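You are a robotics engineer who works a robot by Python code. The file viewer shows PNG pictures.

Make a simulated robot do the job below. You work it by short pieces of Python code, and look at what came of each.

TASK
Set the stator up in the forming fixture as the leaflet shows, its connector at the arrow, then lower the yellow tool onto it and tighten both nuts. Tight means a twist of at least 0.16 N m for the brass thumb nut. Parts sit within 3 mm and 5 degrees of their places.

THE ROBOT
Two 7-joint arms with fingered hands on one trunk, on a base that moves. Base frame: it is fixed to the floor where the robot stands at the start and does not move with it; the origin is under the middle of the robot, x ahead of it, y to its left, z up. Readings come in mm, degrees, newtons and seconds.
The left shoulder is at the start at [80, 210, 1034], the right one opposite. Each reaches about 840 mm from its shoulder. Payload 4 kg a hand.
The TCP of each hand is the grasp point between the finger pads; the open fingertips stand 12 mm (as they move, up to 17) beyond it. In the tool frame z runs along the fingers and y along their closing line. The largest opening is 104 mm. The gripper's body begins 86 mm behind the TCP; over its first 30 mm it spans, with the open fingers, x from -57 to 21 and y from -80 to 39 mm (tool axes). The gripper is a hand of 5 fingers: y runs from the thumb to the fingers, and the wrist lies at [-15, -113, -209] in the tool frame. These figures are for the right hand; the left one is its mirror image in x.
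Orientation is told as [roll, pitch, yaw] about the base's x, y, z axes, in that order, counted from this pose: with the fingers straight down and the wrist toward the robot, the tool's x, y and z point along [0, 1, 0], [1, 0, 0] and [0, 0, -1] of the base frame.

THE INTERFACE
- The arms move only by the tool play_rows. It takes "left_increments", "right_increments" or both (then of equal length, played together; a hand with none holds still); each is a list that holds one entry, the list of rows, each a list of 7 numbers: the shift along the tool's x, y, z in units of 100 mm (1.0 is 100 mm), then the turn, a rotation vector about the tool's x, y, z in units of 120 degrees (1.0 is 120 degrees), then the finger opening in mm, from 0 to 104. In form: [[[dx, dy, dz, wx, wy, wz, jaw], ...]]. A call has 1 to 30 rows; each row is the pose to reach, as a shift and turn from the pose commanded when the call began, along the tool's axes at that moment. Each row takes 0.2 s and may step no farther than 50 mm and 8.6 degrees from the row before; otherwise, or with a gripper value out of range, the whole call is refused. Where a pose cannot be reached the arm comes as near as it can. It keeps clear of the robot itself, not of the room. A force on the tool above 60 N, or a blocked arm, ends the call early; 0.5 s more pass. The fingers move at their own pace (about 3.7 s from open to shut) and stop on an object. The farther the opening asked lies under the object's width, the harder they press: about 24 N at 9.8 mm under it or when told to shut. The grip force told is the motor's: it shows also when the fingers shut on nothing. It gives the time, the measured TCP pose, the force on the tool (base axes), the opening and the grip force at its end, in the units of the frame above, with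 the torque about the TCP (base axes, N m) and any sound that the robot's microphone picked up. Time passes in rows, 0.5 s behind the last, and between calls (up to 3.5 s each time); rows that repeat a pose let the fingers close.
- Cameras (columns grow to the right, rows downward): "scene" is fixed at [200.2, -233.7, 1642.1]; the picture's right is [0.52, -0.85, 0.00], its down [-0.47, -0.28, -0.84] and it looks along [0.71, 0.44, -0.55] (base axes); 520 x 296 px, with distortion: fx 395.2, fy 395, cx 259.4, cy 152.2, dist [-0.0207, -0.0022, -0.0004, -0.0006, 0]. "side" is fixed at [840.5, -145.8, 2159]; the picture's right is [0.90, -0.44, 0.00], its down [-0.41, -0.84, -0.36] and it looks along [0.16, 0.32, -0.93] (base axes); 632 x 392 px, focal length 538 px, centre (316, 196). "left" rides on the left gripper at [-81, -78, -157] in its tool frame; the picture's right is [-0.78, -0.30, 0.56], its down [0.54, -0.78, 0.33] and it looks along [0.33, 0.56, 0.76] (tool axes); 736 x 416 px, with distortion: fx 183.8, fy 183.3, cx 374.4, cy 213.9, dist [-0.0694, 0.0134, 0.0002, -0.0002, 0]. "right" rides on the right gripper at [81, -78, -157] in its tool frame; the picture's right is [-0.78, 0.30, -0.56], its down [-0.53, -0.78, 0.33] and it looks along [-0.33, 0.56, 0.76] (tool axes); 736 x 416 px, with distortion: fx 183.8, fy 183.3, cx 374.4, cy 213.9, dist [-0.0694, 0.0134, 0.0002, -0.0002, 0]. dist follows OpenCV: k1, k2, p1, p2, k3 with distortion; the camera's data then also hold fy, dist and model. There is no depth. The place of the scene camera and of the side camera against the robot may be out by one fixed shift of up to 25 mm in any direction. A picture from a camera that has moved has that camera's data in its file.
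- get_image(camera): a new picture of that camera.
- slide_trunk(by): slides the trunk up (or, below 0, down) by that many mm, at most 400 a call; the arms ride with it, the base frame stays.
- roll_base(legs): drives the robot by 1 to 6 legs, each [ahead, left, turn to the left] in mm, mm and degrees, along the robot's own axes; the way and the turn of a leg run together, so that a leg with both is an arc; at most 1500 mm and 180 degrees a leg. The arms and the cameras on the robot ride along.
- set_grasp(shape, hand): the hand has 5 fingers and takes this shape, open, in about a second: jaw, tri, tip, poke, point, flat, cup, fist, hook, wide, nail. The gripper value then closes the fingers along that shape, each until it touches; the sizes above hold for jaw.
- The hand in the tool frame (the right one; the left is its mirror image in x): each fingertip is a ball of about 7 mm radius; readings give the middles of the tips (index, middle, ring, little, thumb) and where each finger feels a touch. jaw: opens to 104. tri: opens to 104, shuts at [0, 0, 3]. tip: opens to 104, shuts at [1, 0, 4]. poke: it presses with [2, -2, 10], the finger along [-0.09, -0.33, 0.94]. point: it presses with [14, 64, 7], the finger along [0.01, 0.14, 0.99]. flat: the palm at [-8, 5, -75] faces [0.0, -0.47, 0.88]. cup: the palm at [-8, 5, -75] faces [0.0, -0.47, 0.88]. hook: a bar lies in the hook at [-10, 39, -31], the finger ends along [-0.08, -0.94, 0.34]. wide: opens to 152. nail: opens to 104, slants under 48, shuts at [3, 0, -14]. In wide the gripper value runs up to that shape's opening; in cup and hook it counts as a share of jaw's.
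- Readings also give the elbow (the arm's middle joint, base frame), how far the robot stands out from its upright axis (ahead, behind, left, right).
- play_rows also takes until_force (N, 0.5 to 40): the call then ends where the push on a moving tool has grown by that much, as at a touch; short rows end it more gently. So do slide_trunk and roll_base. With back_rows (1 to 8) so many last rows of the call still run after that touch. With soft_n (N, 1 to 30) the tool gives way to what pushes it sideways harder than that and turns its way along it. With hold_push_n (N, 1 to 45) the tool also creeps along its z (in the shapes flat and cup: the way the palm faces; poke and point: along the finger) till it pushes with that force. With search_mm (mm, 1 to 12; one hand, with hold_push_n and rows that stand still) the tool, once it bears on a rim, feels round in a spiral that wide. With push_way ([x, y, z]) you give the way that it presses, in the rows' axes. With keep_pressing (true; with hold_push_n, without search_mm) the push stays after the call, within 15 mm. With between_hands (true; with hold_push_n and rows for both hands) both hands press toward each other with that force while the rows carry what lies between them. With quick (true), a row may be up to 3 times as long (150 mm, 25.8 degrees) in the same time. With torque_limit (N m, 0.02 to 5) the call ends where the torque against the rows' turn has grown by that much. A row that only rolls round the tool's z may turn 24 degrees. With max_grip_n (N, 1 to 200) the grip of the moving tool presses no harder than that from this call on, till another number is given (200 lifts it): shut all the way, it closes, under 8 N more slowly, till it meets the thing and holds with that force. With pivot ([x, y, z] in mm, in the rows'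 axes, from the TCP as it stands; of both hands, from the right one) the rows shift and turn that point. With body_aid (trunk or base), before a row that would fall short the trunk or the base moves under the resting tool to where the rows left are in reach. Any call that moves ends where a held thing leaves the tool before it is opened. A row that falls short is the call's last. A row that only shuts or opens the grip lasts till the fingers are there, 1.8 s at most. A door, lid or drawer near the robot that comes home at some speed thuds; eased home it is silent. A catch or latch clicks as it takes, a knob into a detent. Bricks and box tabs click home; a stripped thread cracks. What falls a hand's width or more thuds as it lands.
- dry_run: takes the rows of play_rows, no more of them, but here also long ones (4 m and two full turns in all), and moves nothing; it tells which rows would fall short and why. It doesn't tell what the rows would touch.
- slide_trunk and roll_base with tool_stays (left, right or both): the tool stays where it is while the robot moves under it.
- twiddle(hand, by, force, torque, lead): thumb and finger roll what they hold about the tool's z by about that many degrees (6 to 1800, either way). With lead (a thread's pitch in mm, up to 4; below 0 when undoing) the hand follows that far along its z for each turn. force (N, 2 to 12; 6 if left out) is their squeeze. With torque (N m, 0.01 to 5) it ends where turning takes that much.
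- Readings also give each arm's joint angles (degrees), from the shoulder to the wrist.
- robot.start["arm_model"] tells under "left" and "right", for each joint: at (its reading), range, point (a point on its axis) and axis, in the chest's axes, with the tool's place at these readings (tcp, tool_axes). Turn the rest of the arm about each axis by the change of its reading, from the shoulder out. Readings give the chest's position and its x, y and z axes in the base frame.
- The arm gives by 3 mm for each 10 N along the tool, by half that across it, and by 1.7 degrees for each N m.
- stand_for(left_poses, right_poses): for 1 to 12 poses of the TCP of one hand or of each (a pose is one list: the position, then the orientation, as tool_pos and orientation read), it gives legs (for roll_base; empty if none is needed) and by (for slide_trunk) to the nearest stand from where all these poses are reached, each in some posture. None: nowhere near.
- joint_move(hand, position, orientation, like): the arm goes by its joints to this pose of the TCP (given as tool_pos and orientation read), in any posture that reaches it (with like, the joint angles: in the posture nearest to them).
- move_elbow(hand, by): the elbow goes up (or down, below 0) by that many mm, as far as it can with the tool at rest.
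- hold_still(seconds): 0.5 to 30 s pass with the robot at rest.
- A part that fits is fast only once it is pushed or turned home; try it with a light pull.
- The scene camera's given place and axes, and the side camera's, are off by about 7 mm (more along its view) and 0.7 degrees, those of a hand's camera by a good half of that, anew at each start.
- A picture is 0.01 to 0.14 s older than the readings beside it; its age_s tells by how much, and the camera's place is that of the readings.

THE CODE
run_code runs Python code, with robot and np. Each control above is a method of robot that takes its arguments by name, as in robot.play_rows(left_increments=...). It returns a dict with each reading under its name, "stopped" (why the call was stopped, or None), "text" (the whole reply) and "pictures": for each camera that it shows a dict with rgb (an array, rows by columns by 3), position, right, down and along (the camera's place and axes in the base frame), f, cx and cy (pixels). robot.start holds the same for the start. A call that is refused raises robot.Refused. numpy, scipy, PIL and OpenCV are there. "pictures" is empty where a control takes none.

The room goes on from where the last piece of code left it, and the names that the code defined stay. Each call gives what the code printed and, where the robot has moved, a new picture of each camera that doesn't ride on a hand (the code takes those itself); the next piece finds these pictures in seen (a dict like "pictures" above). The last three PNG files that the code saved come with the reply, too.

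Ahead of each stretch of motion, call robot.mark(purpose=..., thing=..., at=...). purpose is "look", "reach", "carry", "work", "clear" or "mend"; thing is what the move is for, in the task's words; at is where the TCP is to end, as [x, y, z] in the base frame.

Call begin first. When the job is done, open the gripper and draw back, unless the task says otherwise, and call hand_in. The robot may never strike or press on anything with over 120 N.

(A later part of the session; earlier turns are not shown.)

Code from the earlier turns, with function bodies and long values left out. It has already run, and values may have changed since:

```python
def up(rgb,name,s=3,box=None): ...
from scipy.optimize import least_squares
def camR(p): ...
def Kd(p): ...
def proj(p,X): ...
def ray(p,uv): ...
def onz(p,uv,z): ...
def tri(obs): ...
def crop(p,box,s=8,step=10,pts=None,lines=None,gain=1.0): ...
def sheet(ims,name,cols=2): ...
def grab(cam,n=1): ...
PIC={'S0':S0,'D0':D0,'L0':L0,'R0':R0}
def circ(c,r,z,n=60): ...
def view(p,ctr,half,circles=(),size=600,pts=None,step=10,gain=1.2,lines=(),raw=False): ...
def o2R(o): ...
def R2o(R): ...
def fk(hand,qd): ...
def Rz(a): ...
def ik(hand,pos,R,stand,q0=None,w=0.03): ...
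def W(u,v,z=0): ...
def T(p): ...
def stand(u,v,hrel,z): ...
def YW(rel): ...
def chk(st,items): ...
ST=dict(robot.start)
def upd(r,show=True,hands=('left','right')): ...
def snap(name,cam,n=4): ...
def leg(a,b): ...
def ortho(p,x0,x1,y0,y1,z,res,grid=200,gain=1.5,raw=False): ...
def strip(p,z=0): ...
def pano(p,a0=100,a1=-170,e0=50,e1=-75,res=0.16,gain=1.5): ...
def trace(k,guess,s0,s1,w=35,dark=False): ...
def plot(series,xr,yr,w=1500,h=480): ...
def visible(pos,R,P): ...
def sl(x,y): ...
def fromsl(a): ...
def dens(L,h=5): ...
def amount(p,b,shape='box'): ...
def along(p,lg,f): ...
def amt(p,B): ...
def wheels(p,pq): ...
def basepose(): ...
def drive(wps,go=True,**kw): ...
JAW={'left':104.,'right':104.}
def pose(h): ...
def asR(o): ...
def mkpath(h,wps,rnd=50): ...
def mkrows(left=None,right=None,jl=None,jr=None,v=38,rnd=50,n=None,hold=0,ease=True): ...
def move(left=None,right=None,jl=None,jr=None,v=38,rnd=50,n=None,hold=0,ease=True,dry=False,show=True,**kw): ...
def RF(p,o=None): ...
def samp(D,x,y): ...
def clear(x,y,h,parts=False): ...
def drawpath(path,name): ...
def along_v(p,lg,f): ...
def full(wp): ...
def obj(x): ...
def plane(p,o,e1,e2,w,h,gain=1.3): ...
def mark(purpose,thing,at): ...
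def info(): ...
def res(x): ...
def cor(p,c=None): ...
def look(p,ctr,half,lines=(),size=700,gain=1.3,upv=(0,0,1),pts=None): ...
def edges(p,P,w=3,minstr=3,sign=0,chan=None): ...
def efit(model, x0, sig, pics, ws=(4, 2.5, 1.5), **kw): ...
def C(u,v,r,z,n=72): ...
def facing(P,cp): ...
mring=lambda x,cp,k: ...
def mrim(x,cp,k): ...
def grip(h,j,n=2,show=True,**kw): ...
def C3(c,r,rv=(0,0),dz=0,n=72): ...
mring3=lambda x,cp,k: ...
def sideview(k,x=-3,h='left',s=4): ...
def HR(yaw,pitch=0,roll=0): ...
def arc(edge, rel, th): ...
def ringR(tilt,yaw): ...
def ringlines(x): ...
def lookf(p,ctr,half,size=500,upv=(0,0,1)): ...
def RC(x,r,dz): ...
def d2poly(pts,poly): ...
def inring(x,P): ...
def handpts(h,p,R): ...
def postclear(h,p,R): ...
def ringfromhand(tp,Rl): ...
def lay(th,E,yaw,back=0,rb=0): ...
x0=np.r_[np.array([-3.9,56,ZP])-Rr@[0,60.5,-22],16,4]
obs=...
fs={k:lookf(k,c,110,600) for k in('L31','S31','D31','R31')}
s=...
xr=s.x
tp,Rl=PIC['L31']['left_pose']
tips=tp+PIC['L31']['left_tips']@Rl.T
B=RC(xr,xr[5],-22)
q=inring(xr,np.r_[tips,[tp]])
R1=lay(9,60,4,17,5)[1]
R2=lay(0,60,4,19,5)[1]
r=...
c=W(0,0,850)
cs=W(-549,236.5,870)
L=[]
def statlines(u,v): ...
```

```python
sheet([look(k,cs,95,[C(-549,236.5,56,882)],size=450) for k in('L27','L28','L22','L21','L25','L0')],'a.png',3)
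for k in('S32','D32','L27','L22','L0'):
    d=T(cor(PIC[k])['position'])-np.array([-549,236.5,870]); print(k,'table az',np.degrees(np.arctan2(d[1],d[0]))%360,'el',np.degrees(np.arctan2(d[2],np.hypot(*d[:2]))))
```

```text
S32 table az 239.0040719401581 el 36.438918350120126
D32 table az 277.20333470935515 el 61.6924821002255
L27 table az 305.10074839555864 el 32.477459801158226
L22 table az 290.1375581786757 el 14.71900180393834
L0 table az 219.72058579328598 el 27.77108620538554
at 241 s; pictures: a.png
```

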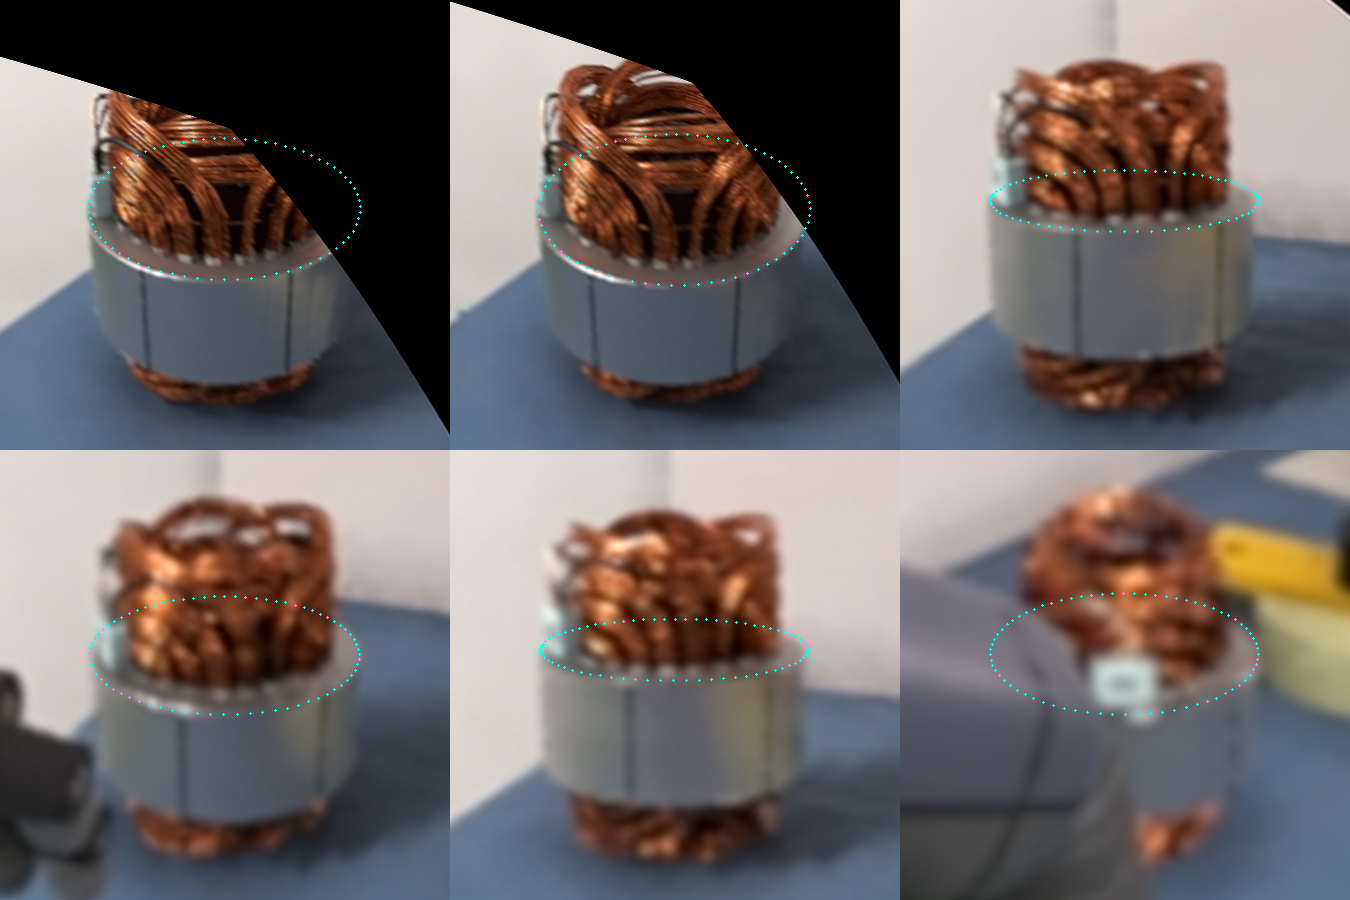

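```python
Rs=HR(-20,0); pst=W(-550,236.5,899)-Rs@np.array([5,1.5,0])
wl=[(W(0,-58,930),HR(-9,0,8)),(W(0,-50,1062),HR(-9,0)),(W(-150,40,1072),None),(W(-490,205,1045),Rs),(pst+[0,0,72],Rs)]
print([np.round(R2o(w[1]),1) for w in wl if w[1] is not None])
r=move(wl+[(pst,Rs)],v=42,rnd=50,jl=112,dry=True)
if 'every row is in reach' in r['text']:
    mark('clear','support ring',W(0,-58,930))
    grip('left',38,n=1)
    mark('reach','stator',pst)
    r=move(wl,v=38,rnd=50,jl=112); info(); print(r['left_fingertips'])
    snap('L33','left'); snap('S33','scene'); snap('D33','side'); snap('R33','right')
    sheet([look('L33',W(-549,236,900),110,statlines(-550,236.5),size=600),look('S33',W(-549,236,920),120,statlines(-550,236.5),size=600)]+[look(k,W(0,0,850),100,[C(0,0,63,866.3),C(0,0,63.8,831)],size=600) for k in('D33','R33')],'a.png',2)
```

```text
[array([ 8. ,  0. , 70.9]), array([ 0. ,  0. , 70.9]), array([ 0. ,  0. , 59.9]), array([ 0. ,  0. , 59.9])]
25 rows; every row is in reach
left fingertips at the last pose, as now bent (base frame): [[899.0, 539.0, 892.0], [877.0, 549.0, 893.0], [865.0, 561.0, 897.0], [851.0, 567.0, 909.0], [878.0, 523.0, 893.0]]
t 242.9 stopped: None {'left_mean force': [0.75, 0.08, -1.21], 'right_mean force': [0.0, -0.01, -0.01], "left joints allow a turn about the tool's z of": [80.0, -60.0], 'stops so far': 11}
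  left [1365.6, 154.1, 853.4] [15.1, -2.5, 70.7] F [-0.1, 0.1, 0.1] M [0.0, -0.01, 0.04] open 37.1 grip 0.0 q [-31, 46, -101, 64, 15, -88, 103]
  tips [[-6.1, 25.8, 4.8], [10.8, 26.4, 4.1], [26.7, 26.0, 0.4], [41.9, 27.6, -11.6], [0.2, -27.2, 2.5]]
t 249.1 stopped: None {"left joints allow a turn about the tool's z of": [30.0, -10.0], 'stops so far': 11}
  left [882.2, 539.5, 968.2] [-0.4, 0.5, 59.4] F [-0.5, -0.5, -0.2] M [-0.02, -0.02, 0.01] open 110.3 grip 0.0 q [58, 67, -93, 48, 99, -42, -41]
elbows uvz [-579. -150. 1260.] [ 164. -269. 1085.] chest [1189.3, -119.5, 1375.8] tcp [-541.97  239.45  968.2 ] [ 306.75  -28.37 1009.5 ]
[[-6.1, 61.6, 0.1], [11.3, 62.6, 1.8], [28.0, 63.8, -1.8], [42.8, 60.9, -21.7], [0.5, -63.2, -0.4]]
at 249 s; pictures: scene, side, a.png
```

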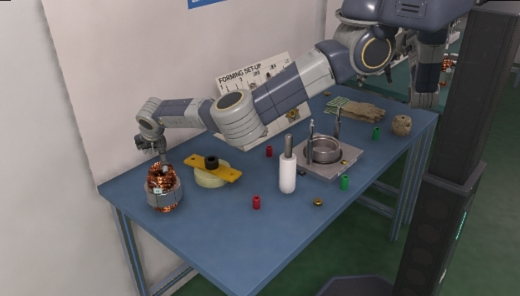

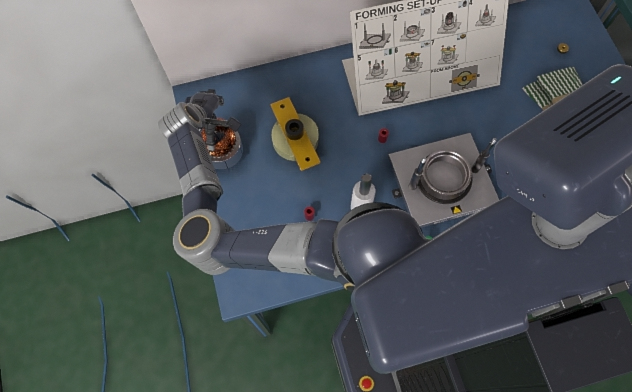

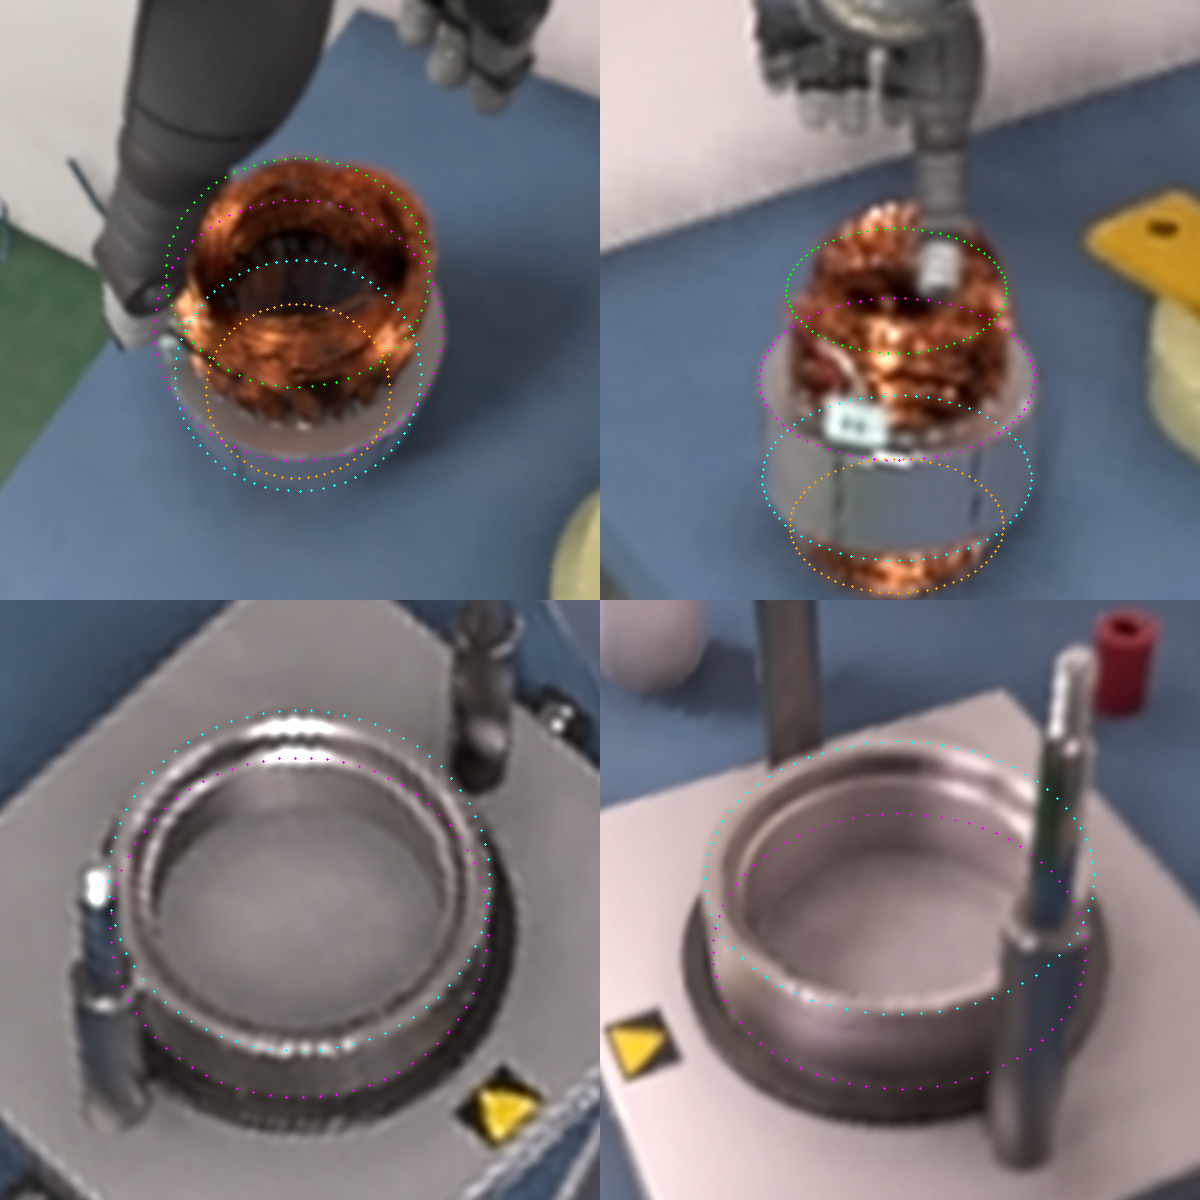

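```python
pst=W(-549,237.8,899)-Rs@np.array([5,1.5,0])
r=move([(pst+[0,0,48],Rs),(pst,Rs)],v=5,rnd=8,ease=False,until_force=4); info(); print(r['left_fingertips'])
snap('L34','left'); snap('S34','scene'); snap('D34','side')
sheet([look('L34',W(-549,236,900),100,statlines(-549,237.8)[1:2],size=600),look('S34',W(-549,236,900),110,[],size=600),look('D34',W(-549,236,900),110,[],size=600)],'a.png',3)
```

```text
t 252.3 stopped: None {"left joints allow a turn about the tool's z of": [20.0, -10.0], 'stops so far': 11}
  left [879.6, 537.4, 900.1] [0.4, 0.0, 59.8] F [0.0, 0.4, 0.0] M [-0.02, 0.01, -0.01] open 110.3 grip 0.0 q [54, 60, -89, 37, 101, -38, -53]
elbows uvz [-556. -144. 1224.] [ 164. -269. 1085.] chest [1189.3, -119.5, 1375.8] tcp [-544.16  236.92  900.1 ] [ 306.75  -28.37 1009.6 ]
[[-6.1, 61.6, 0.1], [11.3, 62.6, 1.8], [28.0, 63.8, -1.8], [42.8, 60.9, -21.7], [0.5, -63.2, -0.4]]
at 252 s; pictures: scene, side, a.png
```

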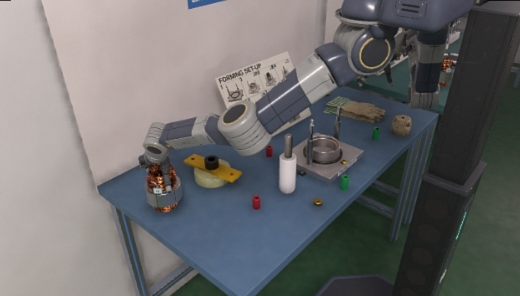

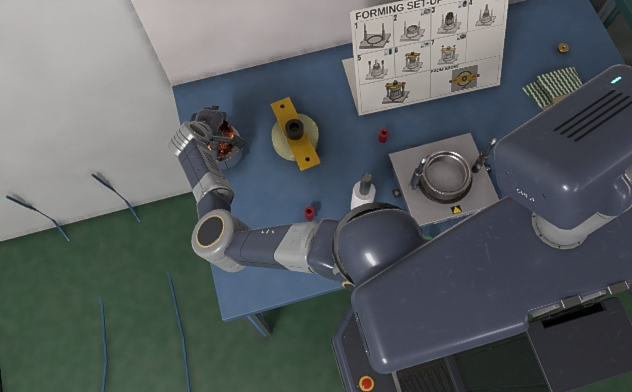

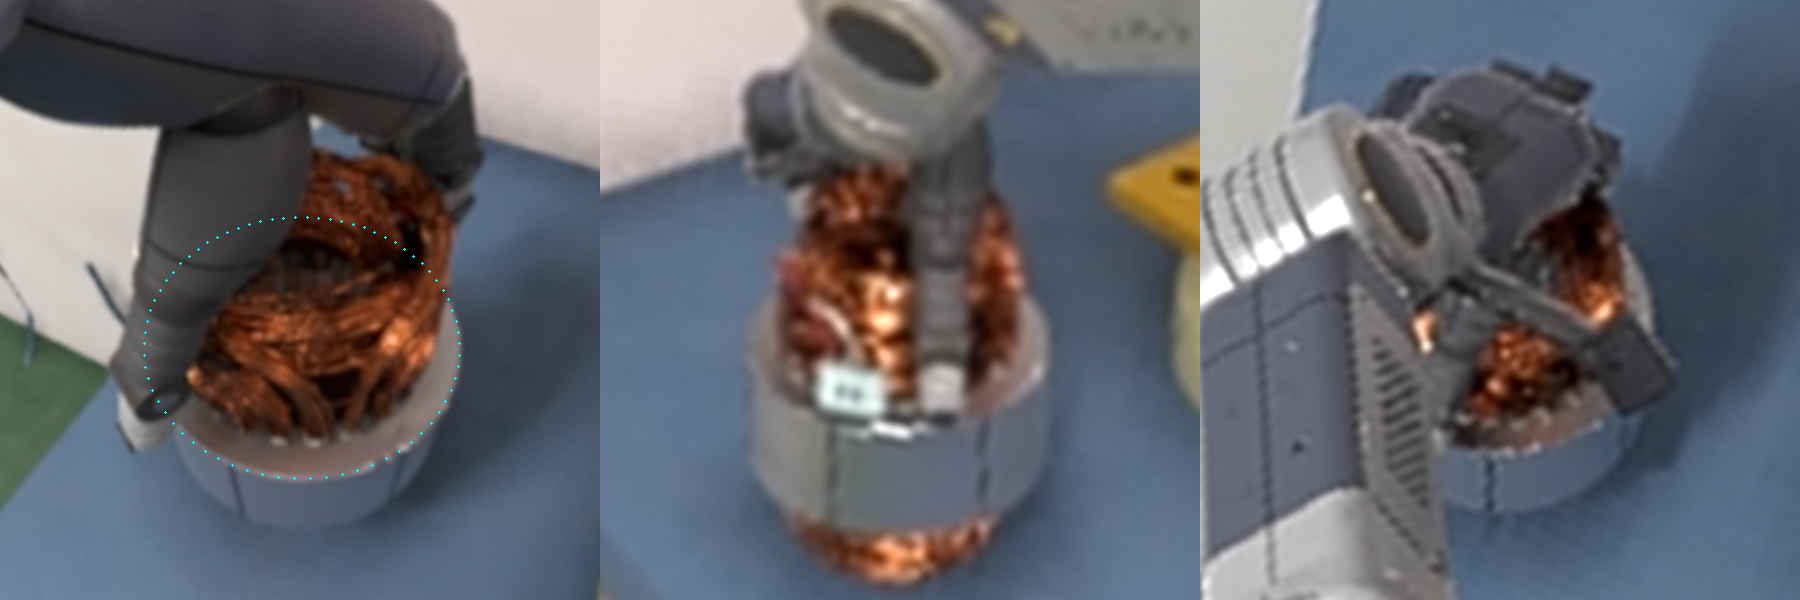

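```python
r=grip('left',60,n=3); print(r.get('left_touch'))
snap('L35','left'); snap('S35','scene'); snap('D35','side')
sheet([look('L35',W(-549,236,900),100,statlines(-549,237.8)[1:2],size=600),look('S35',W(-549,236,900),110,[],size=600),look('D35',W(-549,236,900),110,[],size=600)],'a.png',3)
```

```text
t 253.9 stopped: None {'left_mean force': [0.73, -0.93, 1.15], 'left_touch': [[-6.6, 43.1, -30.2], [9.7, 45.3, 4.7], [26.7, 40.7, 0.6], None, [-1.0, -44.5, -30.3]], 'right_mean force': [-0.11, -0.03, 0.06], "left joints allow a turn about the tool's z of": [20.0, -10.0], 'stops so far': 11}
  left [879.7, 537.3, 900.5] [0.6, -0.3, 60.0] F [0.3, -1.1, 3.0] M [0.24, 0.0, 0.06] open 83.3 grip 23.5 q [54, 59, -89, 38, 101, -38, -53]
  tips [[-7.8, 49.3, 4.5], [11.0, 48.8, 3.9], [26.6, 44.8, -0.2], [43.7, 46.9, -14.2], [-1.6, -51.8, 2.3]]
[[-6.6, 43.1, -30.2], [9.7, 45.3, 4.7], [26.7, 40.7, 0.6], None, [-1.0, -44.5, -30.3]]
at 254 s; pictures: scene, side, a.png
```

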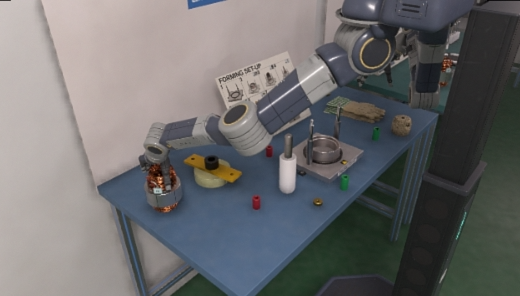

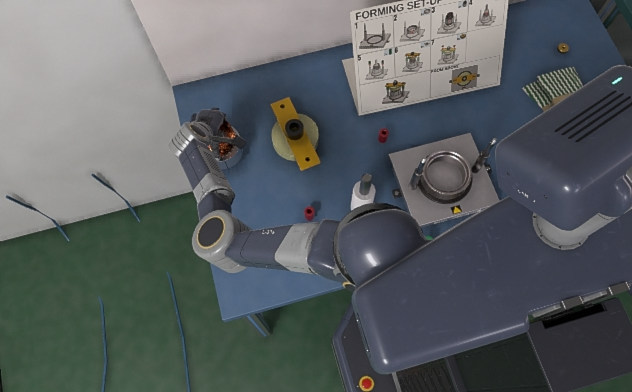

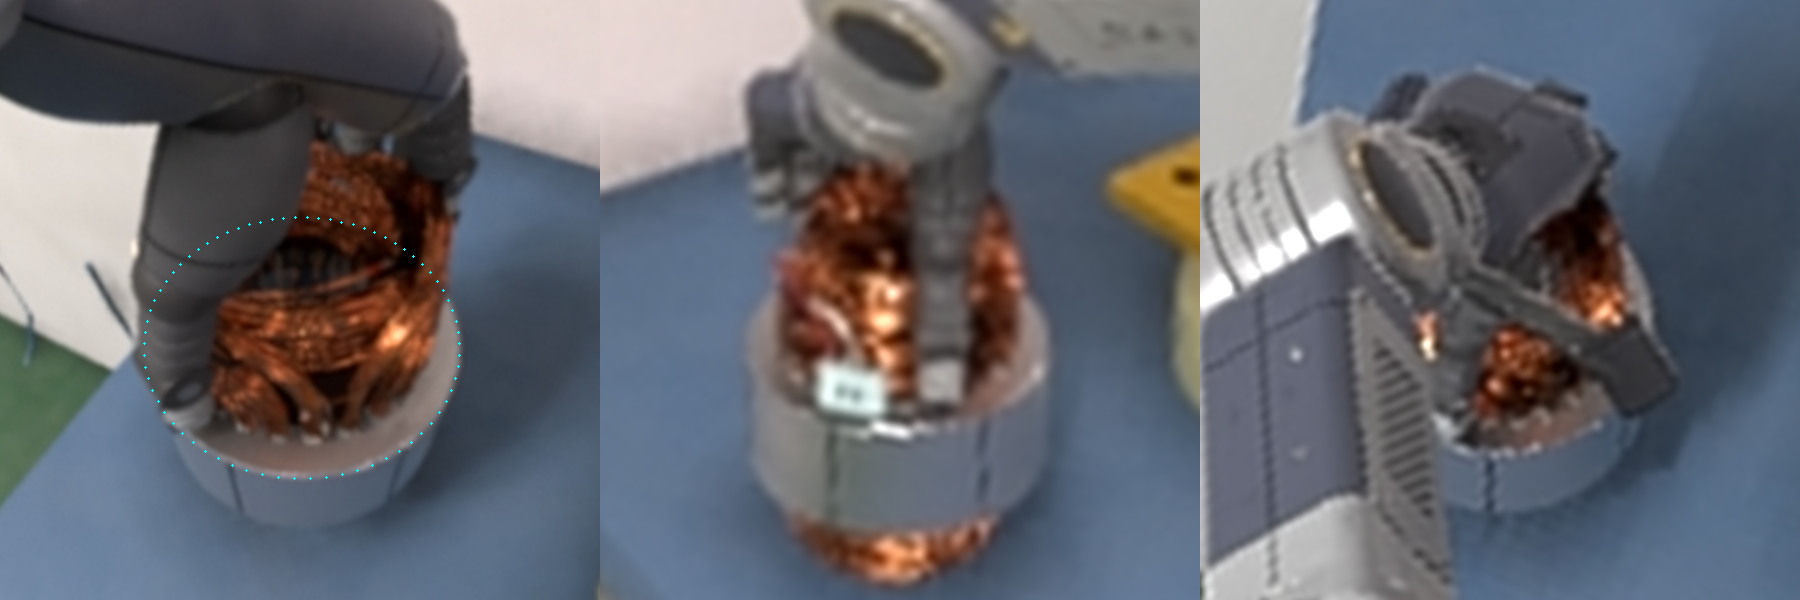

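```python
mark('carry','stator',W(4,2,926))
p0=pose('left')[0]
r=move([(p0+[0,0,18],Rs)],v=4,ease=False,hold=3); print(r['left_fingertips'])
snap('L36','left'); snap('S36','scene'); snap('D36','side')
sheet([look('L36',W(-549,236,900),100,statlines(-549,237.8)[1:2],size=600),look('S36',W(-549,236,900),110,statlines(-549,237.8)[:2],size=600),look('D36',W(-549,236,900),110,[],size=600)],'a.png',3)
```

```text
t 255.6 stopped: None {'left_mean force': [2.89, -1.94, -12.45], 'left_touch': [[-5.4, 41.6, 5.3], [9.4, 44.1, 4.1], [25.6, 41.0, 0.7], None, [-0.1, -44.9, -19.3]], 'right_mean force': [-0.41, 0.05, -0.02], "left joints allow a turn about the tool's z of": [20.0, -10.0], 'stops so far': 11}
  left [879.5, 535.4, 912.7] [-0.5, 0.1, 59.5] F [3.2, -1.9, -13.2] M [0.15, -0.04, 0.02] open 83.4 grip 23.7 q [56, 61, -92, 40, 102, -39, -51]
[[-7.1, 45.9, 5.0], [10.3, 48.3, 5.0], [26.6, 44.8, -0.2], [43.7, 46.9, -14.2], [-1.3, -51.2, 2.6]]
at 256 s; pictures: scene, side, a.png
```

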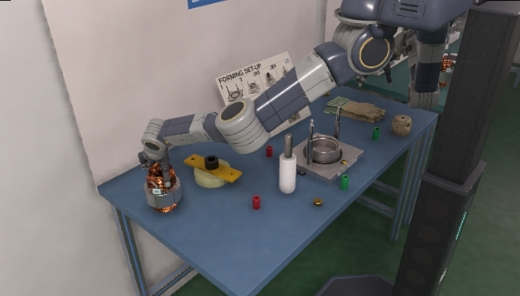

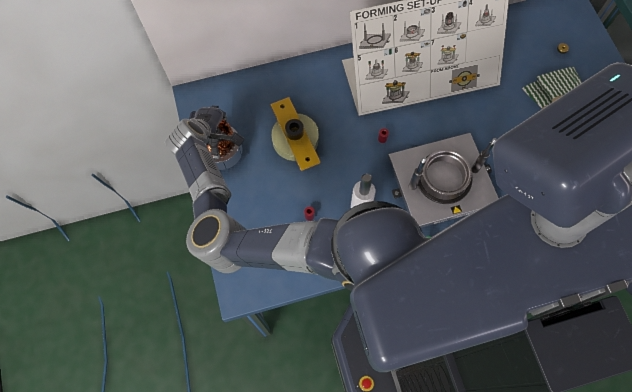

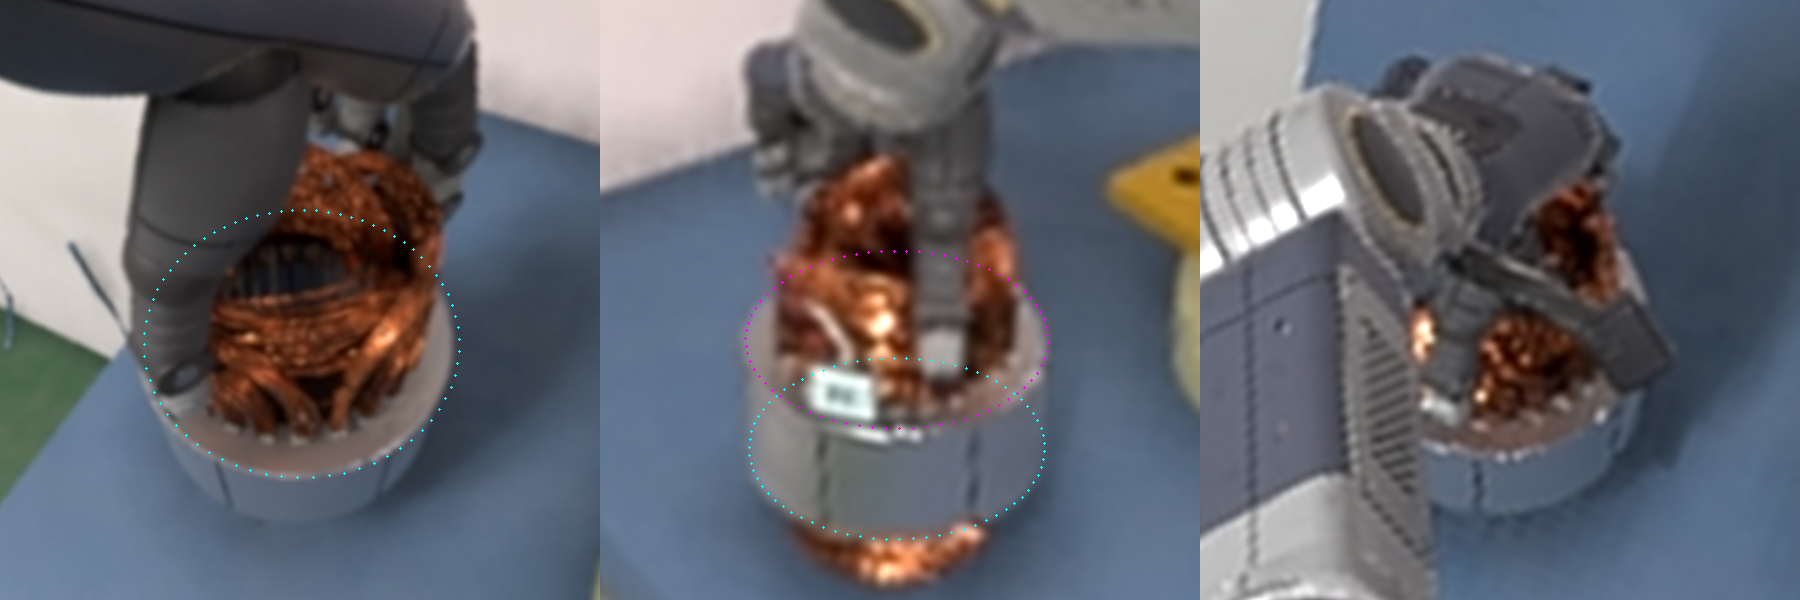

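```python
for k in ('35','36'):
    pass
ims=[]
for cam,half in(('L',80),('S',85),('D',80)):
    for k in('35','36'): ims.append(look(cam+k,W(-549,237.8,870),half,[C(-549,237.8,56,882),C(-549,237.8,56,831)],size=560))
sheet([ims[0],ims[2],ims[4],ims[1],ims[3],ims[5]],'a.png',3)
print({k:v for k,v in ST.items() if k not in('text','arm_model')})
```

```text
{'stopped': None, 'time_s': 255.6, 'left_tool_pos': [879.5, 535.4, 912.7], 'left_orientation': [-0.5, 0.1, 59.5], 'left_ft_force': [3.2, -1.9, -13.2], 'left_torque': [0.15, -0.04, 0.02], 'left_opening': 83.4, 'left_finger_force': 23.7, 'left_shape': 'wide', 'left_fingertips': [[-7.1, 45.9, 5.0], [10.3, 48.3, 5.0], [26.6, 44.8, -0.2], [43.7, 46.9, -14.2], [-1.3, -51.2, 2.6]], 'left_joint angles': [55.5, 61.2, -91.5, 40.1, 102.2, -38.9, -50.9], 'left_elbow': [793.8, 160.1, 1232.9], 'right_tool_pos': [1671.4, 129.7, 1009.1], 'right_orientation': [0.2, -0.3, 114.8], 'right_ft_force': [-0.6, 0.5, 0.8], 'right_torque': [0.01, 0.02, 0.02], 'right_opening': 103.6, 'right_finger_force': 0.0, 'right_shape': 'jaw', 'right_fingertips': [[6.0, 58.4, 2.9], [-11.7, 59.3, 4.0], [-28.0, 59.4, 0.5], [-42.6, 56.9, -19.8], [0.2, -59.2, 2.1]], 'right_joint angles': [76.8, 18.3, -19.0, 95.1, 46.2, -108.3, -76.7], 'right_elbow': [1486.7, -81.6, 1087.0], 'trunk travel left (down, up)': [-751.0, 89.0], 'robot x, y, heading': [1190.8, -123.8, 80.2], 'stands out': [670.0, 270.0, 530.0, 567.0], 'chest position': [1189.1, -118.0, 1377.8], 'chest axes': [[0.1743, 0.9847, -0.0034], [-0.9847, 0.1743, -0.0008], [-0.0002, 0.0034, 1.0]], 'pictures': {'scene': {'position': array([ 200.2, -233.7, 1642.1]), 'right': array([ 0.52, -0.85,  0.  ]), 'down': array([-0.47, -0.28, -0.84]), 'along': array([ 0.71,  0.44, -0.55]), 'f': 395.2, 'cx': 259.4, 'cy': 152.2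, 'fy': 395.0, 'dist': array([-0.02, -0.  , -0.  , -0.  ,  0.  ]), 'model': 'radial', 'age_s': 0.114, 'rgb': array([[[ 65,  58,  58],
        [ 65,  60,  58],
        [ 65,  59,  57],
        ...,
        [ 22,  19,  19],
        [ 22,  19,  19],
        [ 22,  20,  19]],

       [[203, 195, 193],
        [203, 196, 194],
        [202, 196, 193],
        ...,
        [ 82,  77,  78],
        [ 84,  79,  80],
        [ 84,  80,  79]],

       [[206, 198, 195],
        [204, 196, 193],
        [206, 198, 195],
        ...,
        [ 79,  73,  73],
        [ 78,  72,  71],
        [ 78,  71,  69]],

       ...,

       [[172, 164, 161],
        [174, 166, 163],
        [173, 165, 161],
        ...,
        [ 68,  82,  67],
        [ 69,  83,  67],
        [ 69,  83,  67]],

       [[174, 165, 163],
        [175, 167, 164],
        [174, 167, 163],
        ...,
        [ 70,  84,  68],
        [ 69,  83,  67],
        [ 69,  83,  67]],

       [[174, 166, 163],
        [174, 167, 164],
        [173, 167, 163],
        ...,
        [ 69,  82,  66],
        [ 68,  82,  66],
        [ 68,  82,  67]]], shape=(296, 520, 3), dtype=uint8)}, 'right': {'position': array([ 343.5,   10.6, 1173.1]), 'right': array([ 0.3 , -0.77,  0.56]), 'down': array([-0.78, -0.54, -0.33]), 'along': array([ 0.56, -0.34, -0.76]), 'f': 183.8, 'cx': 374.4, 'cy': 213.9, 'fy': 183.3, 'dist': array([-0.07,  0.01,  0.  , -0.  ,  0.  ]), 'model': 'radial', 'age_s': 0.101, 'rgb': array([[[124, 115, 113],
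        [124, 116, 113],
        [124, 116, 113],
        ...,
        [211, 204, 204],
        [210, 203, 204],
        [210, 202, 204]],

       [[125, 116, 114],
        [124, 116, 113],
        [124, 116, 113],
        ...,
        [210, 202, 202],
        [210, 203, 203],
        [210, 202, 203]],

       [[125, 116, 114],
        [125, 117, 114],
        [126, 117, 114],
        ...,
        [210, 202, 203],
        [210, 202, 202],
        [211, 202, 202]],

       ...,

       [[ 70,  86,  68],
        [ 70,  86,  67],
        [ 71,  86,  68],
        ...,
        [ 83,  78,  77],
        [ 84,  78,  77],
        [ 84,  78,  77]],

       [[ 71,  87,  69],
        [ 72,  88,  69],
        [ 72,  87,  69],
        ...,
        [ 84,  77,  76],
        [ 83,  77,  76],
        [ 84,  77,  76]],

       [[ 70,  86,  68],
        [ 71,  87,  68],
        [ 72,  87,  68],
        ...,
        [ 84,  76,  77],
        [ 85,  77,  78],
        [ 85,  77,  78]]], shape=(416, 736, 3), dtype=uint8)}, 'left': {'position': array([ 400.1,  267.9, 1161.4]), 'right': array([-0.3 , -0.78, -0.56]), 'down': array([-0.78,  0.53, -0.33]), 'along': array([ 0.56,  0.33, -0.76]), 'f': 183.8, 'cx': 374.4, 'cy': 213.9, 'fy': 183.3, 'dist': array([-0.07,  0.01,  0.  , -0.  ,  0.  ]), 'model': 'radial', 'age_s': 0.095, 'rgb': array([[[165, 158, 156],
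        [165, 159, 157],
        [166, 160, 157],
        ...,
        [ 62,  77,  62],
        [ 61,  77,  62],
        [ 61,  77,  62]],

       [[164, 158, 155],
        [165, 158, 156],
        [165, 159, 157],
        ...,
        [ 60,  76,  61],
        [ 60,  76,  61],
        [ 60,  78,  62]],

       [[166, 159, 156],
        [167, 160, 158],
        [166, 159, 157],
        ...,
        [ 57,  74,  59],
        [ 59,  76,  60],
        [ 59,  77,  60]],

       ...,

       [[ 64,  65,  62],
        [ 64,  65,  62],
        [ 64,  64,  60],
        ...,
        [ 77,  73,  73],
        [ 76,  71,  72],
        [ 77,  73,  73]],

       [[ 64,  65,  61],
        [ 64,  64,  60],
        [ 65,  64,  61],
        ...,
        [ 81,  77,  76],
        [ 81,  77,  76],
        [ 80,  76,  75]],

       [[ 64,  64,  61],
        [ 64,  64,  61],
        [ 65,  64,  61],
        ...,
        [ 82,  78,  77],
        [ 84,  80,  79],
        [ 84,  80,  79]]], shape=(416, 736, 3), dtype=uint8)}, 'side': {'position': array([ 840.5, -145.8, 2159. ]), 'right': array([ 0.9 , -0.44,  0.  ]), 'down': array([-0.41, -0.84, -0.36]), 'along': array([ 0.16,  0.32, -0.93]), 'f': 538.5, 'cx': 316.0, 'cy': 196.0, 'age_s': 0.095, 'rgb': array([[[187, 186, 185],
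        [185, 183, 183],
        [182, 180, 180],
        ...,
        [ 48,  73,  73],
        [ 49,  74,  73],
        [ 49,  73,  72]],

       [[182, 180, 180],
        [182, 180, 180],
        [184, 182, 182],
        ...,
        [ 49,  73,  73],
        [ 50,  74,  74],
        [ 49,  73,  73]],

       [[182, 180, 179],
        [185, 183, 183],
        [183, 182, 181],
        ...,
        [ 48,  72,  72],
        [ 48,  72,  72],
        [ 48,  72,  72]],

       ...,

       [[ 21,  23,  21],
        [ 12,  17,  12],
        [ 26,  34,  26],
        ...,
        [ 45,  63,  48],
        [ 47,  64,  50],
        [ 46,  63,  49]],

       [[ 22,  24,  21],
        [ 14,  17,  13],
        [ 24,  32,  24],
        ...,
        [ 44,  62,  46],
        [ 45,  63,  48],
        [ 46,  63,  48]],

       [[ 25,  27,  25],
        [ 15,  19,  14],
        [ 22,  31,  23],
        ...,
        [ 45,  63,  47],
        [ 44,  63,  46],
        [ 46,  64,  48]]], shape=(392, 632, 3), dtype=uint8)}}, 'stops so far': 11, 'stopped in leg 1': "the robot was blocked (the scanner: something stands in the base's way); the commanded pose is now the measured one", "left joints allow a turn about the tool's z of": [20.0, -10.0], "right joints allow a turn about the tool's z of": [150.0, -150.0], 'cut short': 'leg 2', 'left_touch': [[-5.4, 41.6, 5.3], [9.4, 44.1, 4.1], [25.6, 41.0, 0.7], None, [-0.1, -44.9, -19.3]], 'left_mean force': [2.89, -1.94, -12.45], 'right_mean force': [-0.41, 0.05, -0.02], 'stopped in row 6 (left hand)': "the force on the tool changed by as much as was asked; the commanded pose now lies on the row's line, as far along as the tool got", 'stopped in row 21 (left hand)': "the force on the tool changed by as much as was asked; the commanded pose now lies on the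 row's line, as far along as the tool got"}
at 256 s; pictures: a.png
```

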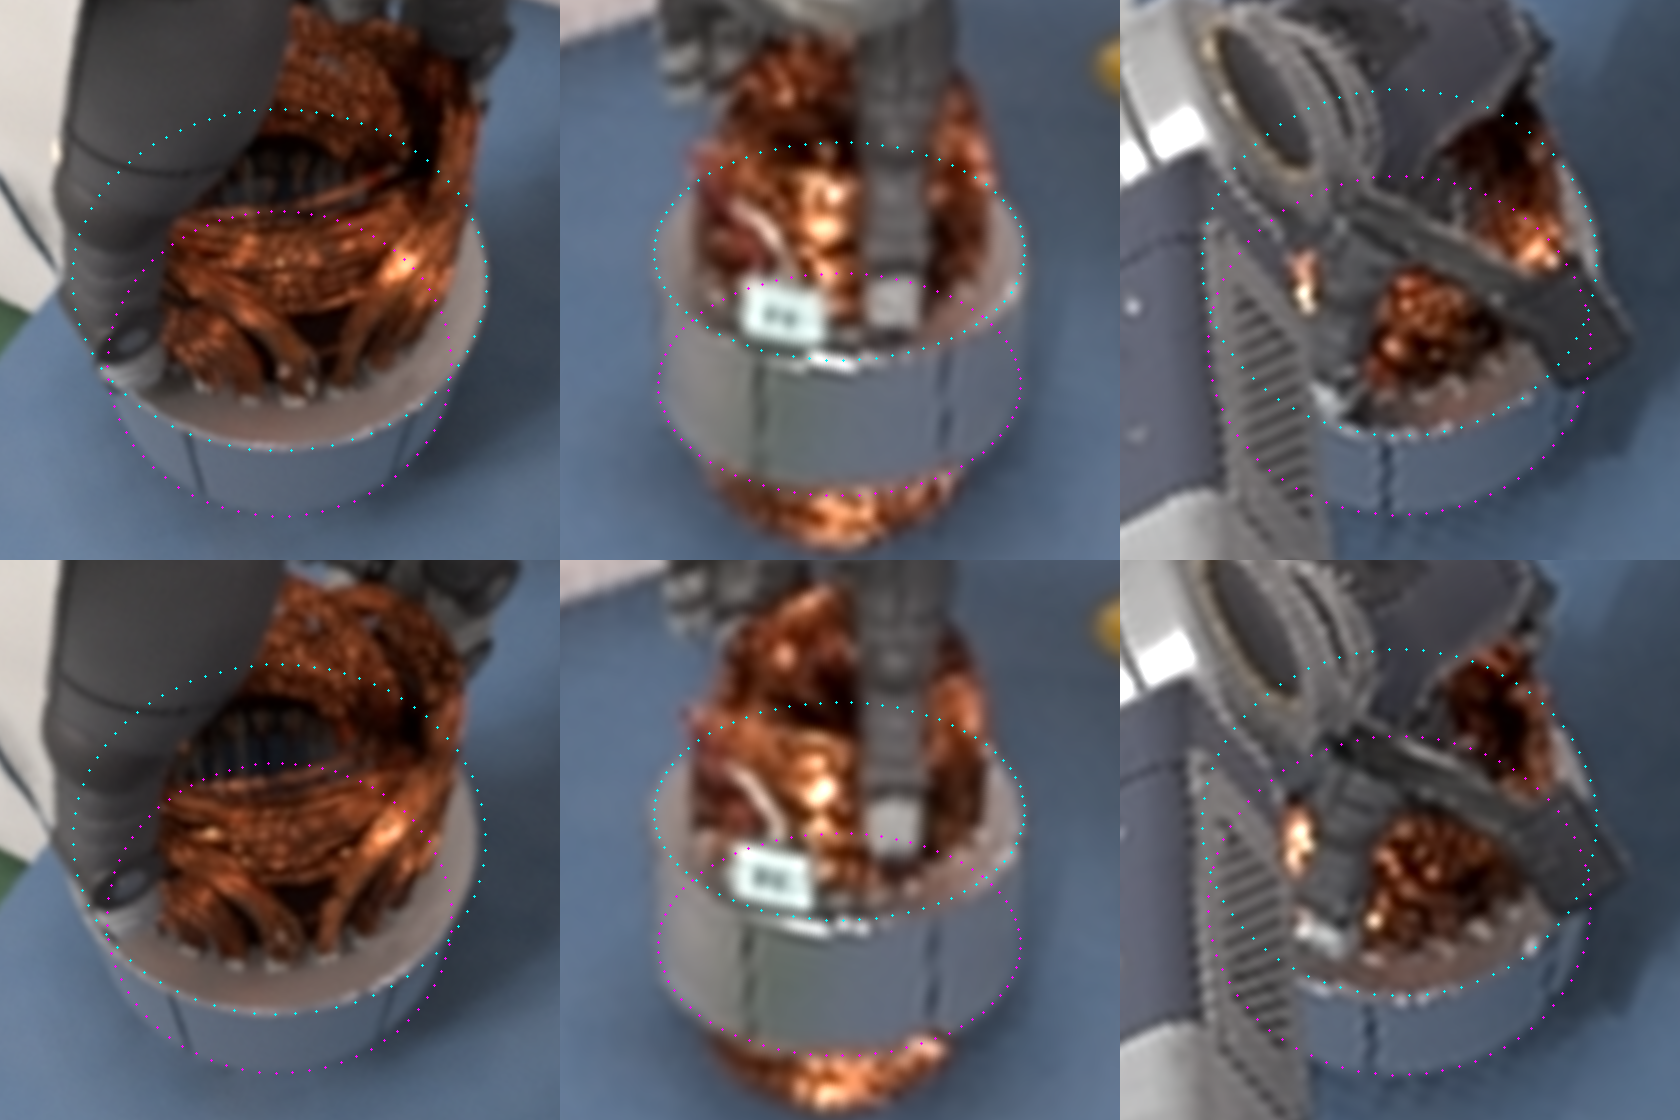

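```python
for i in range(2):
    p0,R0=pose('left')
    r=robot.play_rows(left_increments=[[[-0.005*min(k,2),0,-0.0133*min(k,3),0,0,0,0] for k in range(1,6)]]); JAW['left']=0; upd(r,True,['left']); print(r['left_fingertips'])
    if r['stopped']: break
snap('L37','left'); snap('S37','scene'); snap('D37','side')
sheet([look(cam+'37',W(-549,237.8,870),half,[C(-549,237.8,56,882),C(-549,237.8,56,831)],size=560) for cam,half in(('L',80),('S',85),('D',80))],'a.png',3)
```

```text
t 256.8 stopped: None {'left_mean force': [3.18, -0.28, -12.32], 'left_touch': [[-4.6, 40.9, 4.4], [10.8, 44.2, 4.2], [25.7, 40.1, -0.2], None, [-0.5, -45.1, -2.7]], 'right_mean force': [0.14, -0.07, 0.0], "left joints allow a turn about the tool's z of": [30.0, -10.0], 'stops so far': 11}
  left [879.7, 535.2, 916.3] [-0.5, 0.1, 59.6] F [3.3, 0.2, -12.0] M [0.05, -0.08, 0.01] open 83.9 grip 23.9 q [56, 62, -92, 41, 102, -39, -50]
[[-7.1, 45.9, 5.0], [10.3, 48.3, 5.0], [27.2, 43.6, 0.5], [43.7, 46.9, -14.2], [-1.3, -51.2, 2.6]]
t 258.0 stopped: None {'left_mean force': [1.98, -0.61, -14.88], 'left_touch': [[-4.4, 40.8, 5.1], [10.6, 43.4, 5.0], [26.0, 40.4, 0.5], None, [0.9, -46.2, -4.2]], 'right_mean force': [0.06, -0.26, 0.26], "left joints allow a turn about the tool's z of": [30.0, -10.0], 'stops so far': 11}
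  left [879.4, 536.1, 919.9] [-0.4, 0.0, 59.6] F [2.4, -1.6, -15.5] M [0.11, -0.13, 0.01] open 84.5 grip 23.9 q [56, 62, -92, 42, 101, -39, -49]
[[-6.0, 45.4, 5.0], [10.3, 48.3, 5.0], [27.2, 43.6, 0.5], [43.7, 46.9, -14.2], [-0.1, -51.0, 3.1]]
at 258 s; pictures: scene, side, a.png
```

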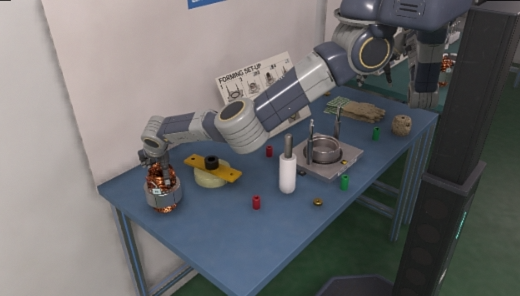

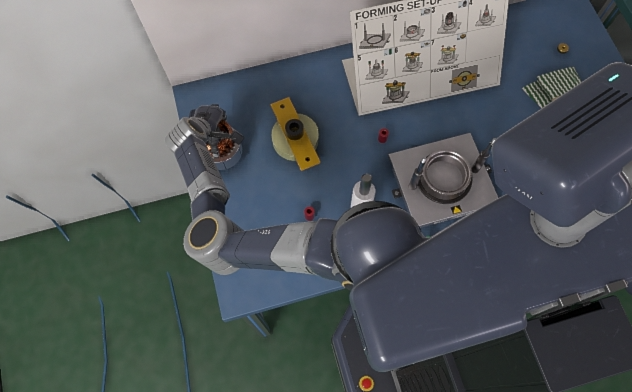

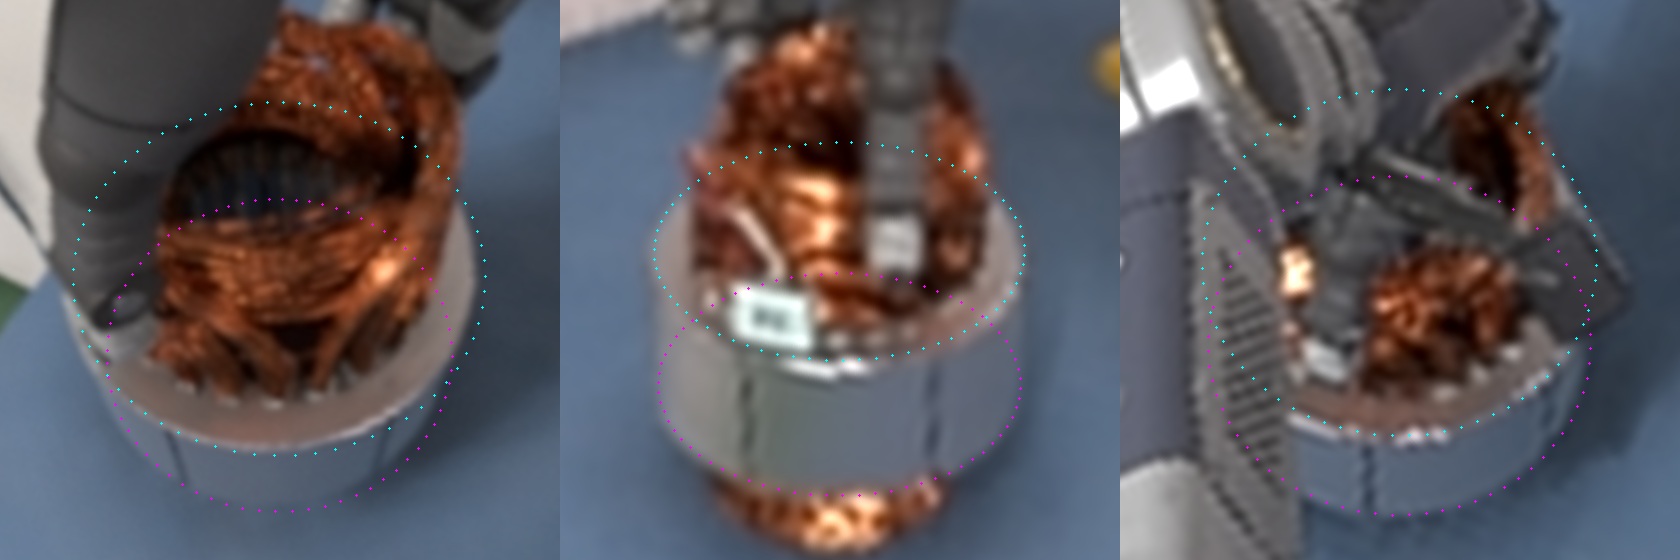

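```python
mark('mend','stator',pst+[0,0,13])
r=robot.play_rows(left_increments=[[[0,0,0.025*k,0,0,0,0] for k in range(1,4)]]); upd(r,True,['left'])
r=robot.set_grasp(shape='jaw',hand='left'); JAW['left']=104; upd(r,True,['left']); print(r['left_fingertips']); info()
snap('L38','left'); snap('S38','scene'); snap('D38','side')
sheet([look(cam+'38',W(-549,237.8,870),half,[C(-549,237.8,56,882),C(-549,237.8,56,831)],size=560) for cam,half in(('L',80),('S',85),('D',80))],'a.png',3)
tp,Rl=PIC['L35']['left_pose']; print(T(tp+Rl@[7.3,0,0]))
```

```text
t 258.8 stopped: None {'left_touch': [[-4.9, 40.8, 4.7], [9.5, 42.9, 4.7], [26.2, 38.2, -0.1], None, [1.0, -45.9, -4.0]], "left joints allow a turn about the tool's z of": [30.0, -10.0], 'stops so far': 11}
  left [879.7, 536.5, 919.8] [-0.1, -0.3, 59.6] F [2.4, -1.7, -2.5] M [0.03, -0.03, 0.01] open 85.0 grip 24.0 q [56, 62, -91, 41, 101, -39, -50]
t 259.7 stopped: None {'stops so far': 11}
  left [878.8, 537.6, 919.0] [-0.1, -0.1, 59.8] F [-0.3, -1.1, -0.6] M [-0.02, -0.02, 0.02] open 96.3 grip 0.0 q [56, 62, -91, 41, 101, -39, -50]
[[-6.4, 57.1, 3.0], [10.8, 58.4, 4.4], [26.7, 58.3, 1.4], [41.8, 57.2, -19.1], [-0.2, -59.4, 0.9]]
elbows uvz [-563. -148. 1234.] [ 163. -268. 1085.] chest [1188.5, -119.3, 1376.9] tcp [-544.98  236.98  919.  ] [ 306.18  -27.45 1009.4 ]
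[-550.9   239.33  900.58]
at 260 s; pictures: scene, side, a.png
```

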